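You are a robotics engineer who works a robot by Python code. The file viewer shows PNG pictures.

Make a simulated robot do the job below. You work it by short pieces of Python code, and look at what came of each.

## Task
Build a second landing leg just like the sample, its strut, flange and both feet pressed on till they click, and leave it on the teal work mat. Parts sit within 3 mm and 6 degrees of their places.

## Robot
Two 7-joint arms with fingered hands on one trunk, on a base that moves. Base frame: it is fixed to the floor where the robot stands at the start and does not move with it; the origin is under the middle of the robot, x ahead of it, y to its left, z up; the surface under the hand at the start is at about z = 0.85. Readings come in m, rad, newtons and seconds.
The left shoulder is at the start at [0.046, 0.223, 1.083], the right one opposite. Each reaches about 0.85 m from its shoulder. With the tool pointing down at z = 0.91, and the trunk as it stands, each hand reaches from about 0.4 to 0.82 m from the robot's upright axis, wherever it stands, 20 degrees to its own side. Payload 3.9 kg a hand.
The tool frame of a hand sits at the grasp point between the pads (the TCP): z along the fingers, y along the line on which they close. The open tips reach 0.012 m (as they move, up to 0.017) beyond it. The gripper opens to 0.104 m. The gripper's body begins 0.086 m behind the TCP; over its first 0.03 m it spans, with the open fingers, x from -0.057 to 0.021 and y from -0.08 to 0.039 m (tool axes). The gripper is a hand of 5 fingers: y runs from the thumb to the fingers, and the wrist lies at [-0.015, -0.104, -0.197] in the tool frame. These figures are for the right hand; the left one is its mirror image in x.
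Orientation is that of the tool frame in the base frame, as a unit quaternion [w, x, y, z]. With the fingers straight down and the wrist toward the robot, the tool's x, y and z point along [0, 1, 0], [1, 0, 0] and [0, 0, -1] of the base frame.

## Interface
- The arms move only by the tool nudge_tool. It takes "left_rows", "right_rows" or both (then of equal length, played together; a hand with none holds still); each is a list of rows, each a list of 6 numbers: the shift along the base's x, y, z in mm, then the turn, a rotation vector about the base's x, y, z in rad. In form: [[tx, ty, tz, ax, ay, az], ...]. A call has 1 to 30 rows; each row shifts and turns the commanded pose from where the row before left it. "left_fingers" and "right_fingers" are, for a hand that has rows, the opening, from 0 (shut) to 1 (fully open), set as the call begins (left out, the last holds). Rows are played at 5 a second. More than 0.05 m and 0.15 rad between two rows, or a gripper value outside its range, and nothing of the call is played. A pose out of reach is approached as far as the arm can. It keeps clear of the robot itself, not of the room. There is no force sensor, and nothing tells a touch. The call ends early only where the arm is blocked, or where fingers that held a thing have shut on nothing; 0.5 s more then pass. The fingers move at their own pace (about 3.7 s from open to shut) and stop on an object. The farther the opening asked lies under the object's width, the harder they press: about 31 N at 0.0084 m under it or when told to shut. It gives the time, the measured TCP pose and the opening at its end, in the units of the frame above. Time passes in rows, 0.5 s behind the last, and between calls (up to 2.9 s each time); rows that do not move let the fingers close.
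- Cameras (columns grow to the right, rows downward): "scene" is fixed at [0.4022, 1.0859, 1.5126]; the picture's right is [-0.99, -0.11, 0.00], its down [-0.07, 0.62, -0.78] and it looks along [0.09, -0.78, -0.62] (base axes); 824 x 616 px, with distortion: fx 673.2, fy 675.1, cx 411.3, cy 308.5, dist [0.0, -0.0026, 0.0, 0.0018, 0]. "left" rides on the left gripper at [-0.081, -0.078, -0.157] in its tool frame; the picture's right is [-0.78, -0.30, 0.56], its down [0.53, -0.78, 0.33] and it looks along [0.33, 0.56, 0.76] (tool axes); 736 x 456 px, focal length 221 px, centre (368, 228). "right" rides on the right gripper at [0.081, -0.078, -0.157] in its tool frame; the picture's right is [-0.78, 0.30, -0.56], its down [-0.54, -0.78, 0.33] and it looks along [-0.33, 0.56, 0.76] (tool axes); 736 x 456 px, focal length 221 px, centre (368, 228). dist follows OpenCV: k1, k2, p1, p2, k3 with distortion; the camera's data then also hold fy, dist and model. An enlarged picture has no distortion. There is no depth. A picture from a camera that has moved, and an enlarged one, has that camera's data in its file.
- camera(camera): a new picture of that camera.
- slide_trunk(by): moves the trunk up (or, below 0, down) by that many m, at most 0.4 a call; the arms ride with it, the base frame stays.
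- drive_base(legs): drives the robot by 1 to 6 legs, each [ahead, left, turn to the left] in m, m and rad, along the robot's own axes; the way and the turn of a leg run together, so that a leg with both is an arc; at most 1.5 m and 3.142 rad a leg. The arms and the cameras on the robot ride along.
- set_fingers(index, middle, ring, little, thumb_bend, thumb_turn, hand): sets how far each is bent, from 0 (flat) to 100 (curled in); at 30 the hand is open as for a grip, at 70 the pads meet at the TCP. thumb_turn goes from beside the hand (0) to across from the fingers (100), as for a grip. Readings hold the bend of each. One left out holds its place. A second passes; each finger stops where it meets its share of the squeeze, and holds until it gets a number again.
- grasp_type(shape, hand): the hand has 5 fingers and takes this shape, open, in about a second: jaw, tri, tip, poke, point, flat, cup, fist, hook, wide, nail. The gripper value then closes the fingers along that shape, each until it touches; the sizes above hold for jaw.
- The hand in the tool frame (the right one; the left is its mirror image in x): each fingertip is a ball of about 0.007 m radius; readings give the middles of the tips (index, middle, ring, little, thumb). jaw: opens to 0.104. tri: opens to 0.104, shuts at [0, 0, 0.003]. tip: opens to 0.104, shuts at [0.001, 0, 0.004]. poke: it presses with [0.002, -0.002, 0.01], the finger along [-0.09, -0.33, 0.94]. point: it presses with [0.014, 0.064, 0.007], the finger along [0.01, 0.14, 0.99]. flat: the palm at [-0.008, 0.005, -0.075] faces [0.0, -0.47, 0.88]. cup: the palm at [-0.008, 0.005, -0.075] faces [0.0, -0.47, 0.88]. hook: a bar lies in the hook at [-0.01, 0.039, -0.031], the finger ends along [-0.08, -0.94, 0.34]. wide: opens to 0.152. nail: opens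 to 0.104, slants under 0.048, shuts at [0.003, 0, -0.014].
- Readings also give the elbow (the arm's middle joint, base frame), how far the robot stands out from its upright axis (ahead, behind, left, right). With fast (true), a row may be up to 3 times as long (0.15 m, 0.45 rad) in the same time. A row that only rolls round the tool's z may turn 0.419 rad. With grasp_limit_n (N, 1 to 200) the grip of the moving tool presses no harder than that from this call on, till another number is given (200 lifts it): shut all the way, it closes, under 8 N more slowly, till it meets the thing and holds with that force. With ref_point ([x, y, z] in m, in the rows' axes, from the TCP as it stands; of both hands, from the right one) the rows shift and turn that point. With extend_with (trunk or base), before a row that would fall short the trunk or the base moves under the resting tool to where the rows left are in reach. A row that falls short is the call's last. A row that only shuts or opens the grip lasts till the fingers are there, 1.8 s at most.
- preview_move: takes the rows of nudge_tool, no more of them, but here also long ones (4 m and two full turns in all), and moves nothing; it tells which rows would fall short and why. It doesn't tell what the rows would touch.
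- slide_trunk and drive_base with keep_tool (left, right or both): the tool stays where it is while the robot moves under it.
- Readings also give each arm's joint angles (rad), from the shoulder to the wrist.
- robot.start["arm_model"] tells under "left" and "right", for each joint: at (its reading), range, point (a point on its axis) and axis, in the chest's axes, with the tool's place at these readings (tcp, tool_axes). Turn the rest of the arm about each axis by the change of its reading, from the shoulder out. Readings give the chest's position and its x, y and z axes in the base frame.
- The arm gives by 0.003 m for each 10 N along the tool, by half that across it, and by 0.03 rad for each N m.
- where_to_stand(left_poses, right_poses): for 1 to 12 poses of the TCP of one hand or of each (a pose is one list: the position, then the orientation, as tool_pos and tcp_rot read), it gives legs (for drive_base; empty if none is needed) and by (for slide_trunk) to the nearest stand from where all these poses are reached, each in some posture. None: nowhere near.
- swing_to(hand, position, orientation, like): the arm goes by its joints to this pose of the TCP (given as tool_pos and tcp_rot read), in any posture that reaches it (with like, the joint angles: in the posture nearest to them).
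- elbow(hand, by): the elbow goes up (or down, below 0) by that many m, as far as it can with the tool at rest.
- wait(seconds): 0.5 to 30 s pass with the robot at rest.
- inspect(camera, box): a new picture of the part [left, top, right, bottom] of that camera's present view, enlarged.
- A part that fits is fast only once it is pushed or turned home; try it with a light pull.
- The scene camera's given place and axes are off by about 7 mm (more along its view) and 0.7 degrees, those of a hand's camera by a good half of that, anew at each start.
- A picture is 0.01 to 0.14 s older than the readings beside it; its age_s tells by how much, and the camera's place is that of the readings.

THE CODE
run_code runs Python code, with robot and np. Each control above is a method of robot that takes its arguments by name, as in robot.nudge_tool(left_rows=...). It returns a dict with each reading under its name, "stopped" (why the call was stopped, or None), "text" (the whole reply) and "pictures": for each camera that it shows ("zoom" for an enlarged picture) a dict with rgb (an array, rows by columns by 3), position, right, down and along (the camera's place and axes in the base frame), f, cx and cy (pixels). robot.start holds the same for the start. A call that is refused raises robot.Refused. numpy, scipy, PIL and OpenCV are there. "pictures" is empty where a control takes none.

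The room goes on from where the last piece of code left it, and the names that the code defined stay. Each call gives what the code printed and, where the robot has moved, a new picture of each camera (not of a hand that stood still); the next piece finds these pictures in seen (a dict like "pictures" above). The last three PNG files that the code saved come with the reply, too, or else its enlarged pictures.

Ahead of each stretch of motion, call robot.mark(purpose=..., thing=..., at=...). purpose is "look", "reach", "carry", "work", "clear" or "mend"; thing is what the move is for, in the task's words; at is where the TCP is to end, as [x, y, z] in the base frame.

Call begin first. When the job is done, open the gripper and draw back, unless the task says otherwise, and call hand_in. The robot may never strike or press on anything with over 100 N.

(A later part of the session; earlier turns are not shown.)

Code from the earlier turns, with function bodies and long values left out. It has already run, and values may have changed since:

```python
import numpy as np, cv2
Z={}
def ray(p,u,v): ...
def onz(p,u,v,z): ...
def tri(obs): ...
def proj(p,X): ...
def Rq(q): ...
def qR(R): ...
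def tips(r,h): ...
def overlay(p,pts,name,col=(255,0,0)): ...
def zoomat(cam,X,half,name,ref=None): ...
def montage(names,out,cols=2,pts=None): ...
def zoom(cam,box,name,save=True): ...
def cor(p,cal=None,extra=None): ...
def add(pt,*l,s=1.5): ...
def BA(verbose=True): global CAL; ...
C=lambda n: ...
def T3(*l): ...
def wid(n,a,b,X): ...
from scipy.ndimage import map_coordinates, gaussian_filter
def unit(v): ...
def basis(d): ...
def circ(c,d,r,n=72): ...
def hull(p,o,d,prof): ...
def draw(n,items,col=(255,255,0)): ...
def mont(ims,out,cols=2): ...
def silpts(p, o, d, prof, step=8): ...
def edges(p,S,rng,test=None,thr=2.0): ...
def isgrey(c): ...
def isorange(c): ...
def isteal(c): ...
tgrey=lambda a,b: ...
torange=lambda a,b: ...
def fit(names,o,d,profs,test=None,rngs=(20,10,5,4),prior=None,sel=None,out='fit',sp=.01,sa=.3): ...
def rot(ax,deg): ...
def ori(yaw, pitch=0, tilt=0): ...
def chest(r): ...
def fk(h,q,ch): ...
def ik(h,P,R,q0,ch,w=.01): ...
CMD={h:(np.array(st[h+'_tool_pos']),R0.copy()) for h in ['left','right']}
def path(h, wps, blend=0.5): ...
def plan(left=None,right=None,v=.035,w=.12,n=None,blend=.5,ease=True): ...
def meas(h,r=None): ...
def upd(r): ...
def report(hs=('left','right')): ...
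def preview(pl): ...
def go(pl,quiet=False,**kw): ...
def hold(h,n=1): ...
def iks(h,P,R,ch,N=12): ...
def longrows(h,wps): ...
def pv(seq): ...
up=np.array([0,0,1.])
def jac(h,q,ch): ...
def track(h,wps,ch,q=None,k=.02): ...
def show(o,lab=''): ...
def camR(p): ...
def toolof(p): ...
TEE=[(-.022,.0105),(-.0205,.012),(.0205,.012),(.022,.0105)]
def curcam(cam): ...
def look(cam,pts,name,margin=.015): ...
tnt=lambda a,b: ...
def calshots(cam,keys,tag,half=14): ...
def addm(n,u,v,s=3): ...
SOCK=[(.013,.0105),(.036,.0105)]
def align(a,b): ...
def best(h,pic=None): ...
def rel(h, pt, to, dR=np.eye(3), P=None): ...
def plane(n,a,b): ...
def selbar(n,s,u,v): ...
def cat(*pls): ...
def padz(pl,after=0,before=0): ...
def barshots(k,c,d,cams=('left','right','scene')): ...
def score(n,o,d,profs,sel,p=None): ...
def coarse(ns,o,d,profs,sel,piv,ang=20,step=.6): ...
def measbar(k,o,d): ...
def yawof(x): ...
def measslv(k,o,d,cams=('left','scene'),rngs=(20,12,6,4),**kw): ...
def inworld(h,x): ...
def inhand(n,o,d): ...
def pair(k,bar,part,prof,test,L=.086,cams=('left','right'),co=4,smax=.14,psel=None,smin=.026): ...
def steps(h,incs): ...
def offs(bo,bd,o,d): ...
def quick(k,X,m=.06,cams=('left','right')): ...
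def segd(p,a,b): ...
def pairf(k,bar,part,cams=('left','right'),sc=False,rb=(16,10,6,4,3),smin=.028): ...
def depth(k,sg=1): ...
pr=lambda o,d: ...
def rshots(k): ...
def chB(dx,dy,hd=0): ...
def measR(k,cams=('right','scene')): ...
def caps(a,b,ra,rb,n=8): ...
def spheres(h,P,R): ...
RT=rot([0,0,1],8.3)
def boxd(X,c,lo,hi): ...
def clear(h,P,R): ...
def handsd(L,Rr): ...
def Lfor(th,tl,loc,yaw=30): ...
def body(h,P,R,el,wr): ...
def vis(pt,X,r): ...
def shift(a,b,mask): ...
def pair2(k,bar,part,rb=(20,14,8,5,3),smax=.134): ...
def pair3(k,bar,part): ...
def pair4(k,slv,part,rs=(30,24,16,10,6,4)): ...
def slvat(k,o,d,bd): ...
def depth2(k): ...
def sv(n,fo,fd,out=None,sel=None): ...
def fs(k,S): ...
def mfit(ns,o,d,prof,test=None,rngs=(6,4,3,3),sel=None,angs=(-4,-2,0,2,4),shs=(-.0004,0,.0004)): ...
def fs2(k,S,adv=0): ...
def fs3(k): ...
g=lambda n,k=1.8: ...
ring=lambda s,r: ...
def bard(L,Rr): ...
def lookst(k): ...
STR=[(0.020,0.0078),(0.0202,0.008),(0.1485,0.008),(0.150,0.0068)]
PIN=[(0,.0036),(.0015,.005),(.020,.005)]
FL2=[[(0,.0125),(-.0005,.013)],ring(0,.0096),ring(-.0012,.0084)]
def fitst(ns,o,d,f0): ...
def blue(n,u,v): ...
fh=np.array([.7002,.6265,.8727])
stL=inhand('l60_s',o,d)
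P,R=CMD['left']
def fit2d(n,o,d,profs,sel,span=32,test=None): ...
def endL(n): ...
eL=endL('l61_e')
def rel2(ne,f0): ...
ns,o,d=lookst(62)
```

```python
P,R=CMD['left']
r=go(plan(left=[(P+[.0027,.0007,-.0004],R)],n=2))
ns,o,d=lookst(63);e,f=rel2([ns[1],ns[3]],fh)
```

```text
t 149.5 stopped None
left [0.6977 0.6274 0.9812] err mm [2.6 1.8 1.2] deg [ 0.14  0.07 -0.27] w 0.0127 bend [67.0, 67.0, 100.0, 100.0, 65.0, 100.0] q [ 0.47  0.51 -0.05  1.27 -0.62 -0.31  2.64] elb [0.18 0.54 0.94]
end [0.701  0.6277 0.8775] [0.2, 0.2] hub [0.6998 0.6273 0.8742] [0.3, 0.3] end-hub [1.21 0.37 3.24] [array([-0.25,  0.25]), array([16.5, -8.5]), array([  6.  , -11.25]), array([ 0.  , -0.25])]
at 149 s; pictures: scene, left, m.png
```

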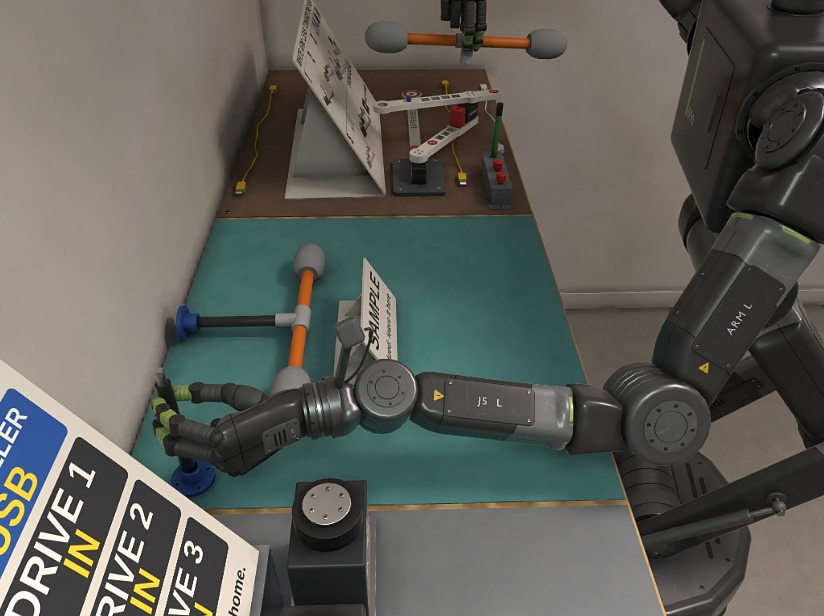

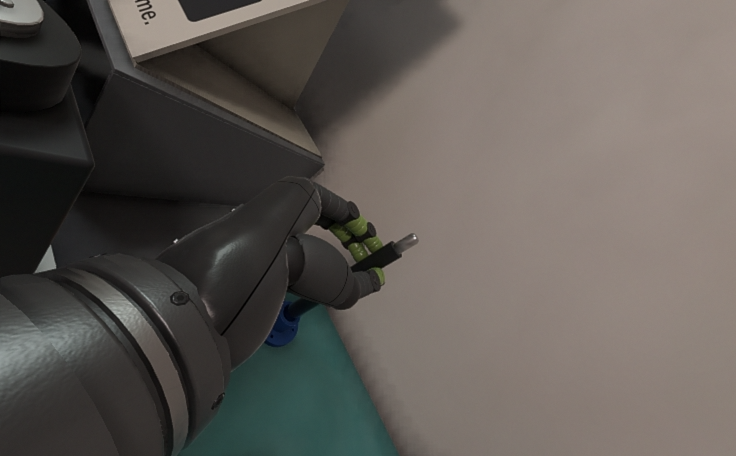

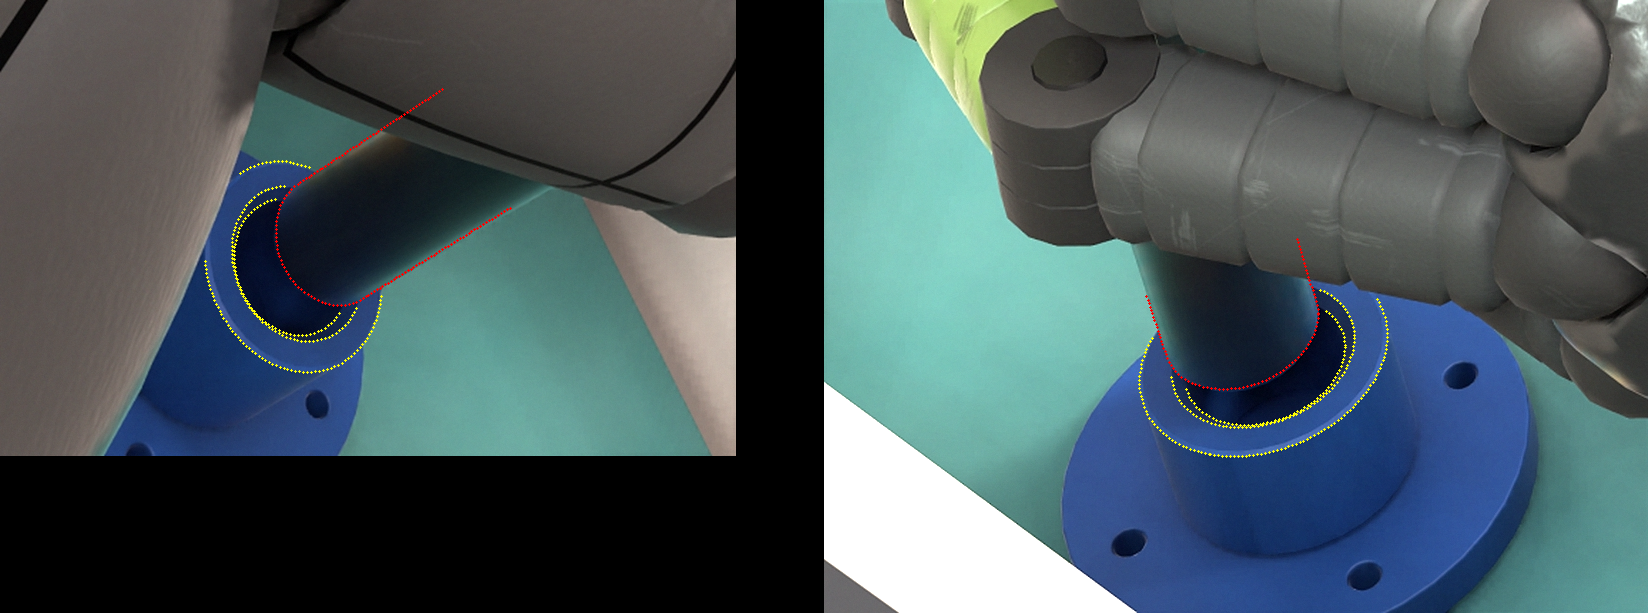

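```python
robot.mark(purpose='work',thing='strut into flange',at=(meas('left')[0]-[0,0,.025]).tolist())
r=go(steps('left',[[-.0002,-.0001,-.0015],[0,0,-.002],[0,0,-.002],[0,0,-.0015]]))
ns,o,d=lookst(64)
```

```text
t 150.7 stopped None
left [0.699  0.6263 0.9724] err mm [ 4.1  0.8 -0.6] deg [ 0.21 -0.02 -0.37] w 0.0117 bend [66.0, 66.0, 100.0, 100.0, 65.0, 100.0] q [ 0.47  0.46  0.01  1.25 -0.62 -0.27  2.57] elb [0.18 0.53 0.93]
at 151 s; pictures: scene, left, m.png
```

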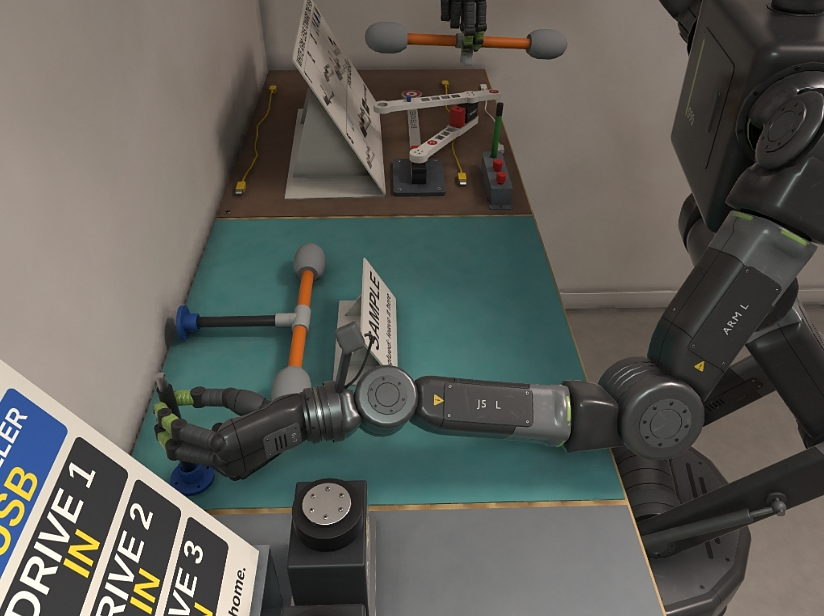

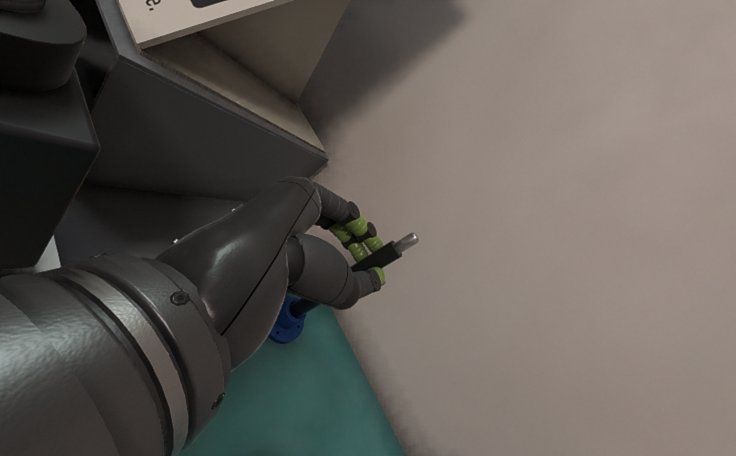

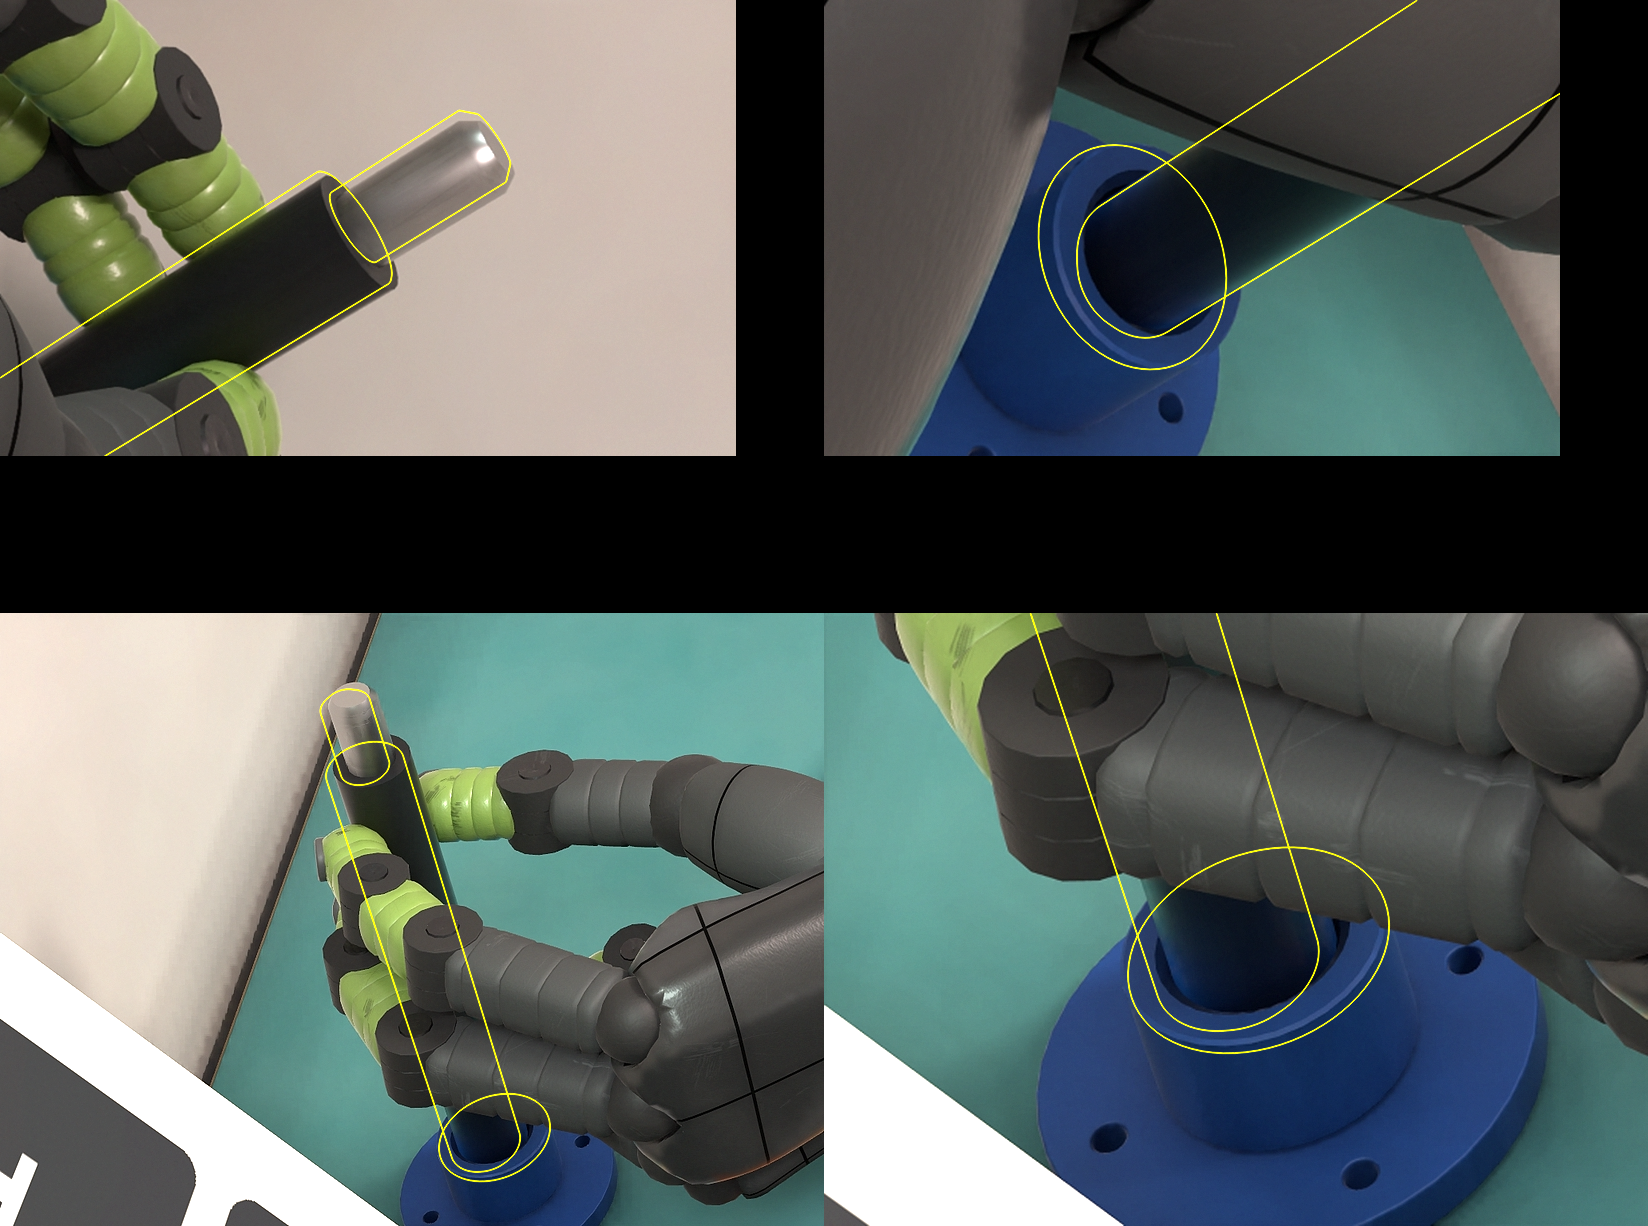

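```python
def flpose(ns,f0):
    P,R=toolof(Z[ns[0]]);o,d=P+R@stL[0],R@stL[1]
    A=[fit2d(n,o,d,[STR,PIN],lambda n,s,u,v:s<.031,span=20) for n in (ns[0],ns[2])]
    t,te=T3(*[a[0] for a in A]);ne=[ns[1],ns[3]]
    H={n:hull(C(n),t,unit(f0-t),STR) for n in ne}
    B=[fit2d(n,f0,up,FL2[:2],lambda n,s,u,v:blue(n,u,v) and cv2.pointPolygonTest(H[n],(float(u),float(v)),True)<-10) for n in ne]
    f,fe=T3(*[a[0] for a in B]);ims=[]
    for n,a in zip([ns[0],ns[2]]+ne,A+B):
        im=g(n,1.8).copy()
        for q in a[1]: cv2.circle(im,(int(round(q[0])),int(round(q[1]))),1,(255,0,0),-1)
        ims.append(im)
    mont(ims,'m');c,dr=ray(C(ns[0]),*A[0][0][1:]);tl=R.T@(c+dr*((o-c)@dr)-P)
    print('tip',t,te,'hub',f,fe,'tip-hub',((t-f)*1000).round(2),'tip in L',(tl*1000).round(2),'hub px shift scene',B[1][2]);return t,f
t,f=flpose(ns,fh)
p=C('s64_e')
for u,v in [(284,524),(537,560),(641,347)]:
    X=onz(p,u,v,.856);print(X,np.degrees(np.arctan2(*(X-f)[1::-1])).round(1))
```

```text
tip [0.7024 0.6242 1.0177] [0.3, 0.3] hub [0.7008 0.6261 0.8745] [0.3, 0.3] tip-hub [  1.58  -1.91 143.27] tip in L [-45.65   0.39   5.03] hub px shift scene [ -6.  -12.5]
[0.7147 0.6389 0.856 ] 42.6
[0.6878 0.6401 0.856 ] 132.8
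[0.6865 0.6135 0.856 ] -138.6
at 151 s; pictures: m.png
```

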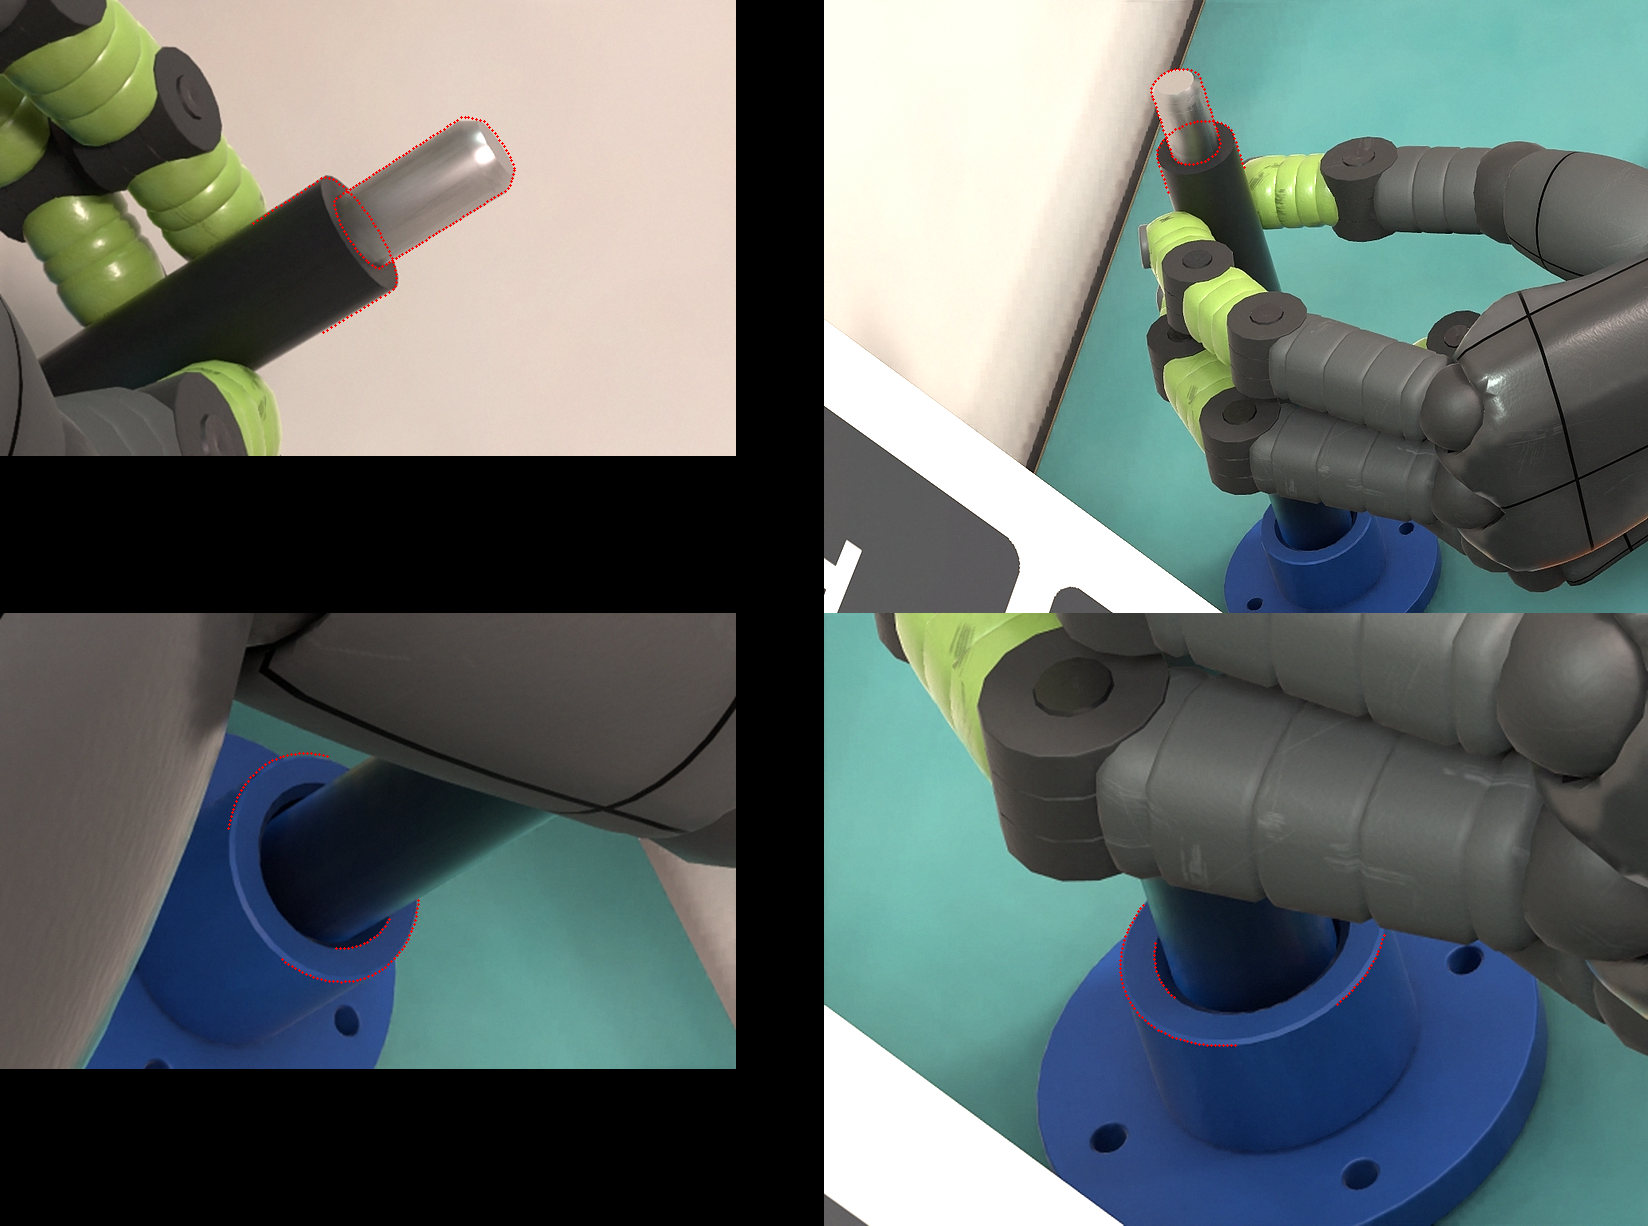

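```python
r=go(steps('left',[[-.0003,.0004,-.002],[-.0003,.0004,-.003],[-.0002,.0002,-.0035],[0,0,-.003],[0,0,-.0025],[0,0,-.002],[0,0,-.0012],[0,0,-.0008]]))
ns,o,d=lookst(65);t,f=flpose(ns,f)
```

```text
t 152.3 stopped None
left [0.6978 0.6275 0.9585] err mm [3.7 1.  3.5] deg [ 0.36 -0.13 -0.35] w 0.0115 bend [65.0, 66.0, 100.0, 100.0, 66.0, 100.0] q [ 0.46  0.41  0.07  1.21 -0.68 -0.21  2.57] elb [0.18 0.51 0.92]
tip [0.6994 0.6259 1.0062] [0.4, 0.4] hub [0.7004 0.6263 0.8754] [0.9, 0.9] tip-hub [ -1.    -0.44 130.8 ] tip in L [-46.39   0.89   4.92] hub px shift scene [7.75 4.  ]
at 152 s; pictures: scene, left, m.png
```

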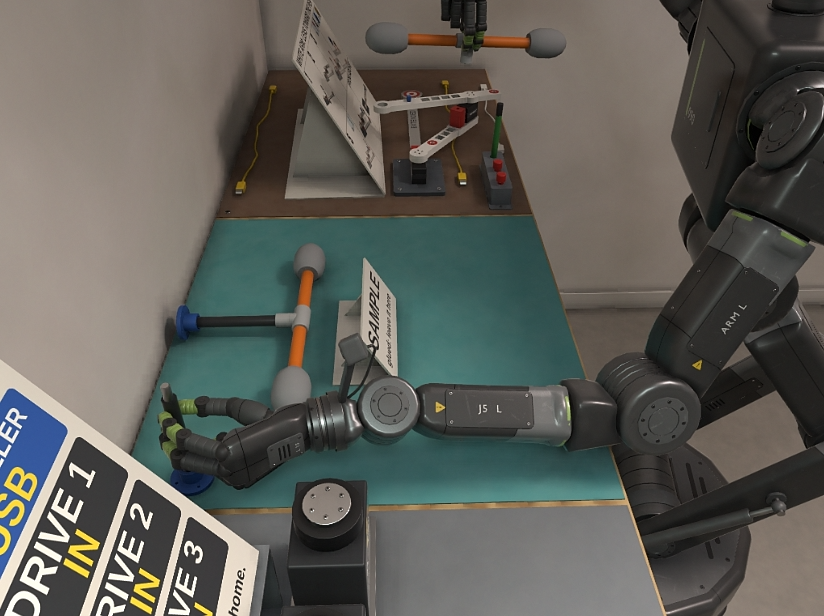

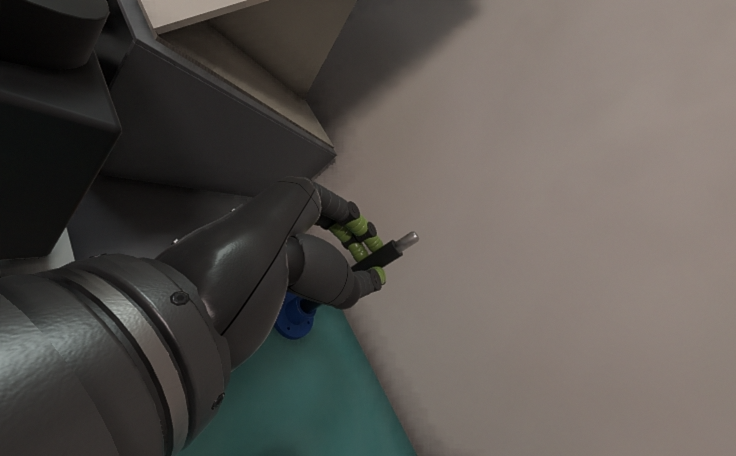

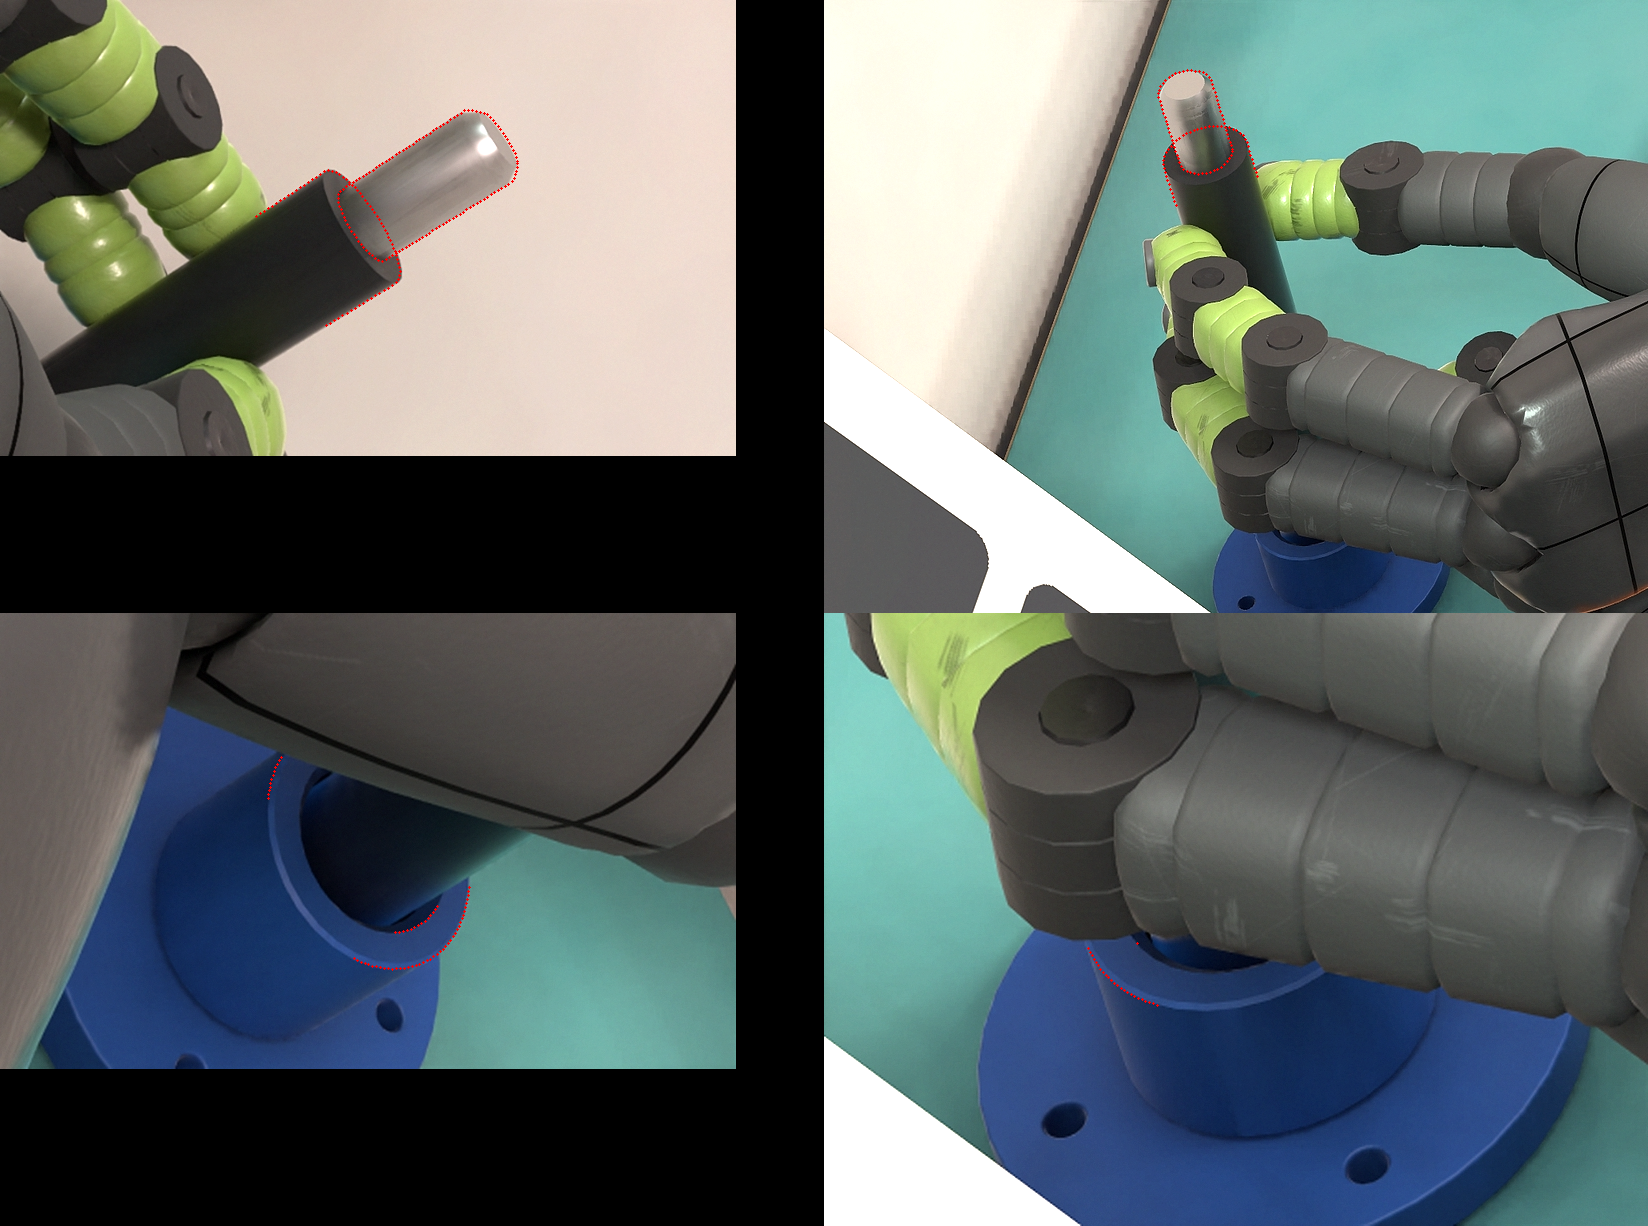

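```python
def tipz(k):
    n='s%s_s'%k;P,R=toolof(Z['l%s_s'%k]);o,d=P+R@stL[0],R@stL[1];a=fit2d(n,o,d,[STR,PIN],lambda n,s,u,v:s<.031,span=24)[0];return onz(C(n),a[1],a[2],1.005)
def hubL(k):
    # hub and pin tip along the strut, from the hand camera alone
    n='l%s_e'%k;P,R=toolof(Z[n]);o,d=P+R@stL[0],R@stL[1];H=hull(C(n),o,d,[(.02,.008),(.128,.008)])
    b=fit2d(n,o+.129*d,-d,FL2[:2],lambda n,s,u,v:blue(n,u,v) and cv2.pointPolygonTest(H,(float(u),float(v)),True)<-8)[0]
    a=fit2d('l%s_s'%k,o,d,[STR,PIN],lambda n,s,u,v:s<.031,span=24)[0];out=[]
    for m,u,v in (a,b):
        c,dr=ray(C(m),u,v);x=np.linalg.lstsq(np.c_[d,-dr],c-o,rcond=None)[0];out.append(x[0]*1000)
    return np.round(out+[out[1]-out[0]],2)
r=go(steps('left',[[0,0,-.0015],[0,0,-.0012],[0,0,-.0008],[0,0,0]]))
ns,o,d=lookst(66);t,f=flpose(ns,f)
for k in (64,65,66): print(k,tipz(k),hubL(k))
```

```text
t 153.2 stopped None
left [0.6977 0.6274 0.958 ] err mm [3.6 0.9 6.5] deg [ 0.3  -0.61 -0.36] w 0.012 bend [66.0, 66.0, 100.0, 100.0, 66.0, 100.0] q [ 0.46  0.39  0.09  1.2  -0.7  -0.19  2.57] elb [0.18 0.5  0.92]
tip [0.7005 0.6259 1.0044] [0.5, 0.5] hub [0.6974 0.6251 0.8767] [0.6, 0.6] tip-hub [  3.16   0.8  127.74] tip in L [-47.08   1.01   4.98] hub px shift scene [ 33.25 -23.75]
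64 [0.7105 0.6119 1.005 ] [ -0.85 132.86 133.71]
65 [0.6999 0.6253 1.005 ] [ -1.63 129.76 131.39]
66 [0.7005 0.6257 1.005 ] [ -2.34 129.91 132.25]
at 153 s; pictures: scene, m.png
```

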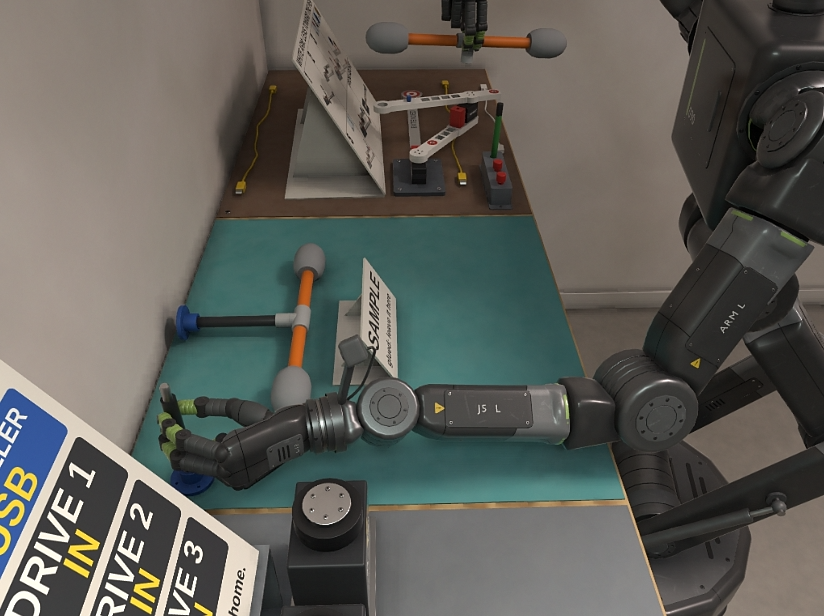

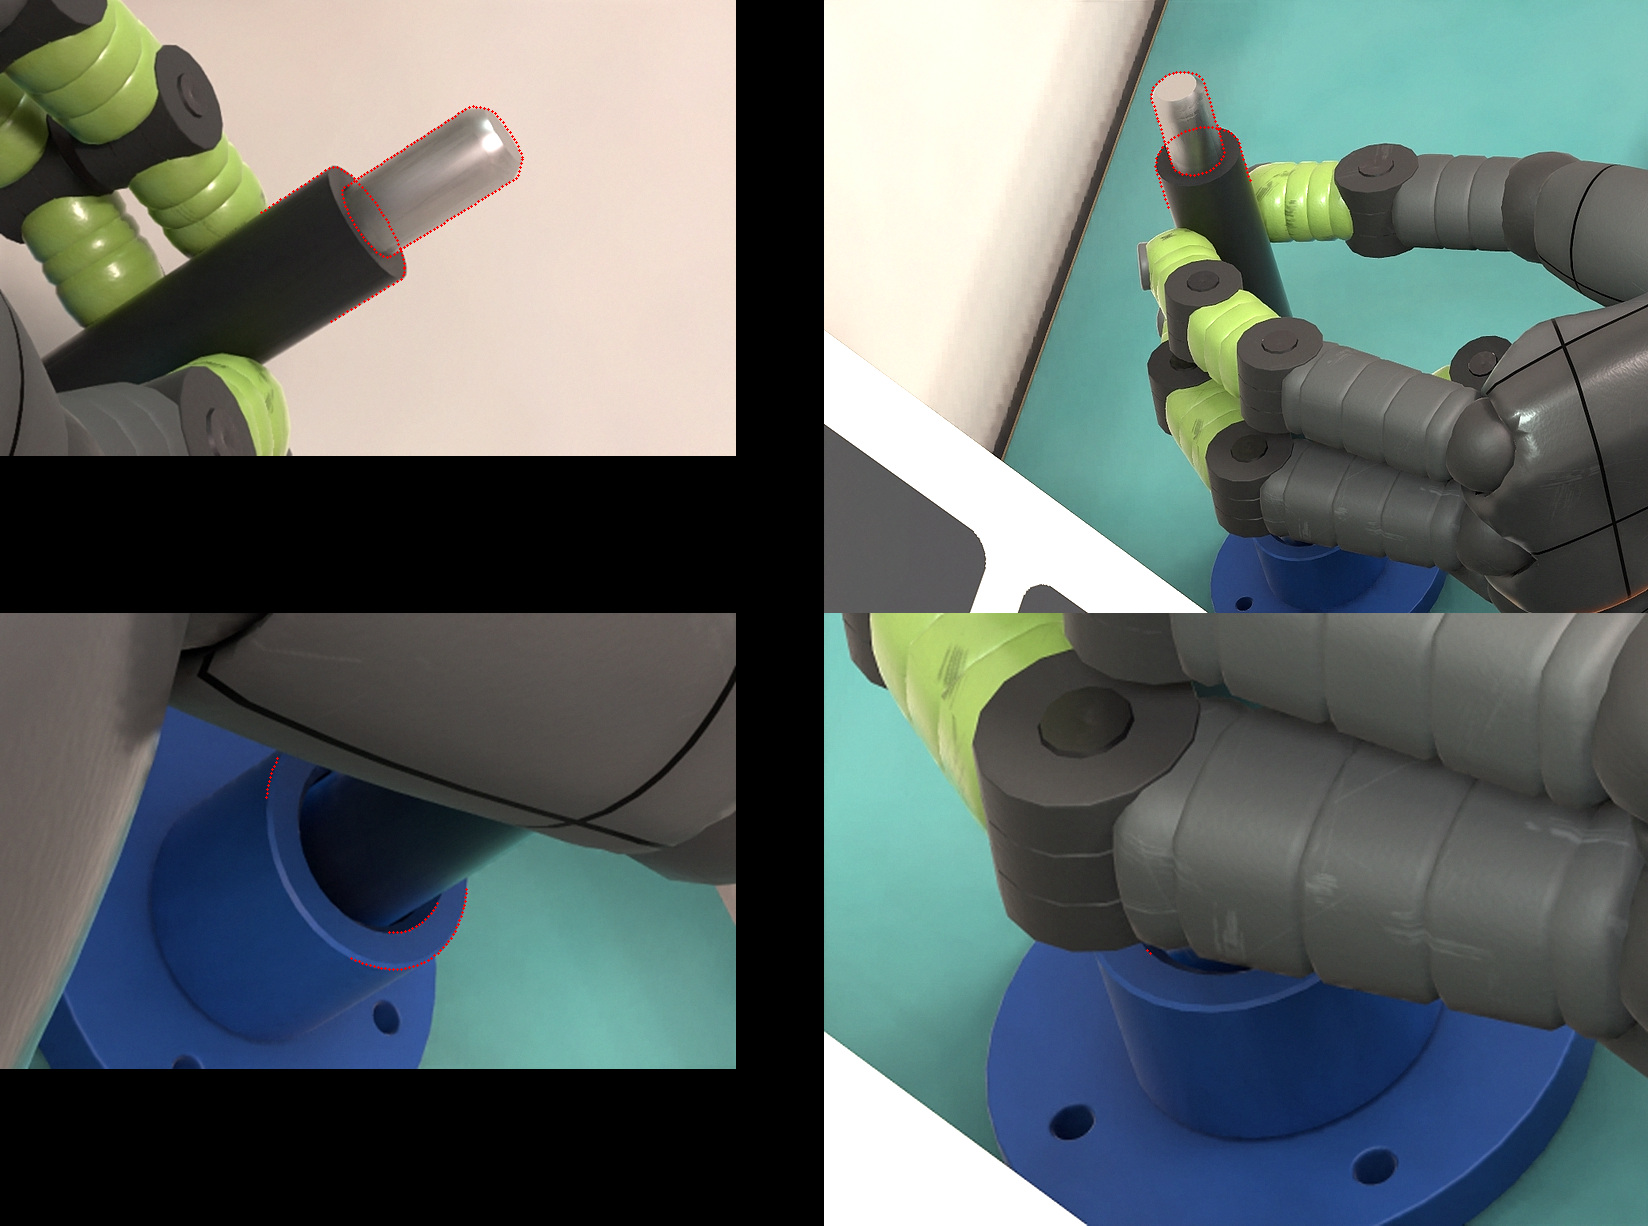

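```python
p=C('s56_fl');im=g('s56_fl',3.).copy()
for dep,col in ((.016,(255,0,0)),(.018,(255,255,0)),(.020,(0,255,0)),(.022,(255,0,255))):
    for q in proj(p,circ(fh-[0,0,dep],up,.0084)): cv2.circle(im,(int(round(q[0])),int(round(q[1]))),1,col,-1)
for dep,r_,col in ((.018,.013,(255,255,0)),(.018,.025,(255,255,0)),(.024,.025,(255,0,0))):
    for q in proj(p,circ(fh-[0,0,dep],up,r_)): cv2.circle(im,(int(round(q[0])),int(round(q[1]))),1,col,-1)
sc0=np.array([.633,.359,.875]);n_=RT[:,0]
look('scene',[sc0,sc0+.17*n_],'s66_sa',.03)
im2=np.clip(draw('s66_sa',[(sc0,n_,SOCK),(sc0,n_,[(.1455,.0125),(.146,.013),(.1635,.013)]),(sc0,n_,[(.1635,.025),(.1695,.025)]),(sc0,RT[:,1],TEE)])*1.7,0,255).astype(np.uint8)
mont([im,im2,g('s66_sa',1.9)],'m')
```

```text
at 153 s; pictures: m.png
```

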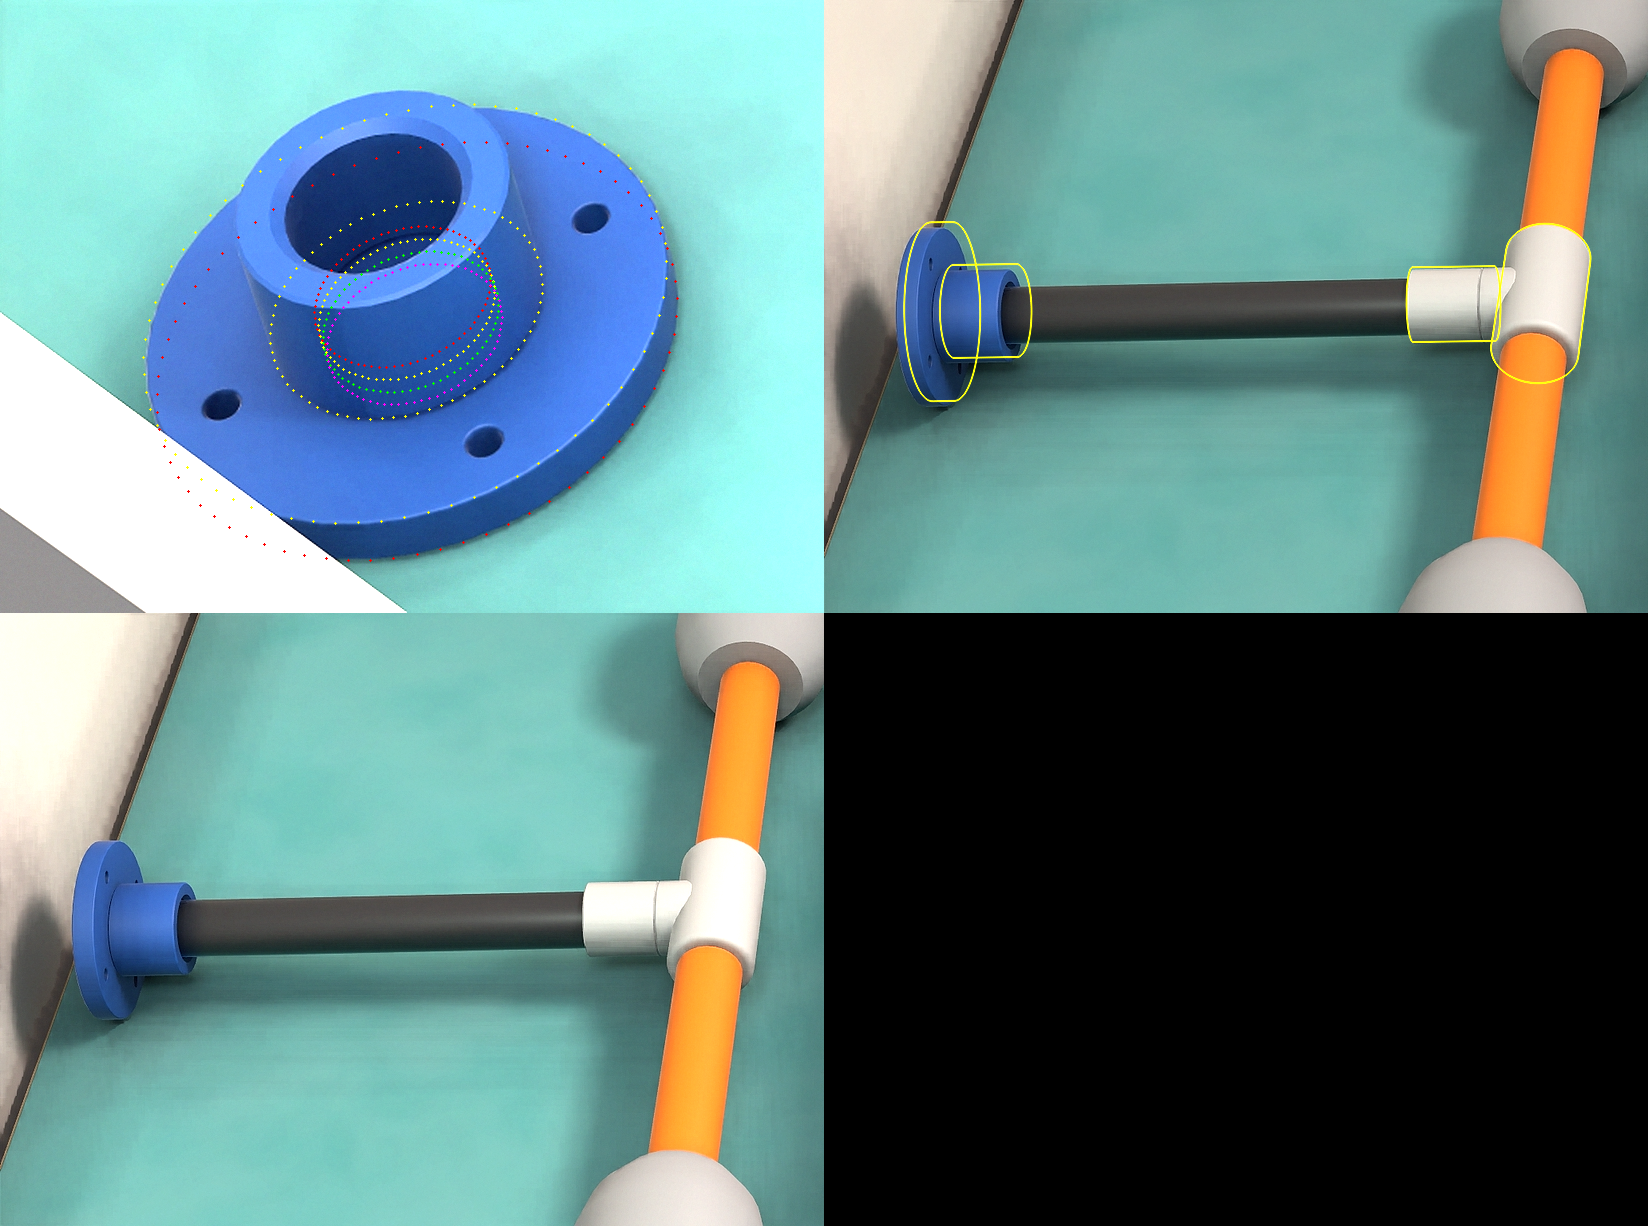

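```python
P,R=CMD['left']
robot.mark(purpose='work',thing='strut into flange',at=(meas('left')[0]+[0,0,.022]).tolist())
r=go(steps('left',[[0,0,x] for x in (.003,.005,.007,.007,.005,.002)]))
o,d=inworld('left',stL)
look('left',[o,o+.04*d],'l67_s',.02);look('left',[o+.12*d,o+.156*d],'l67_e',.03);look('scene',[o,o+.15*d],'s67_s',.035)
print(hubL(67));mont([g(n,1.7) for n in('l67_s','l67_e','s67_s')],'m')
```

```text
t 155.5 stopped None
left [0.6962 0.6269 0.9797] err mm [ 2.1  0.4 -0.8] deg [ 0.06  0.08 -0.19] w 0.0121 bend [66.0, 66.0, 100.0, 100.0, 66.0, 100.0] q [ 0.46  0.47  0.    1.27 -0.57 -0.29  2.54] elb [0.18 0.53 0.93]
[  0.03 131.1  131.07]
at 156 s; pictures: scene, left, m.png
```

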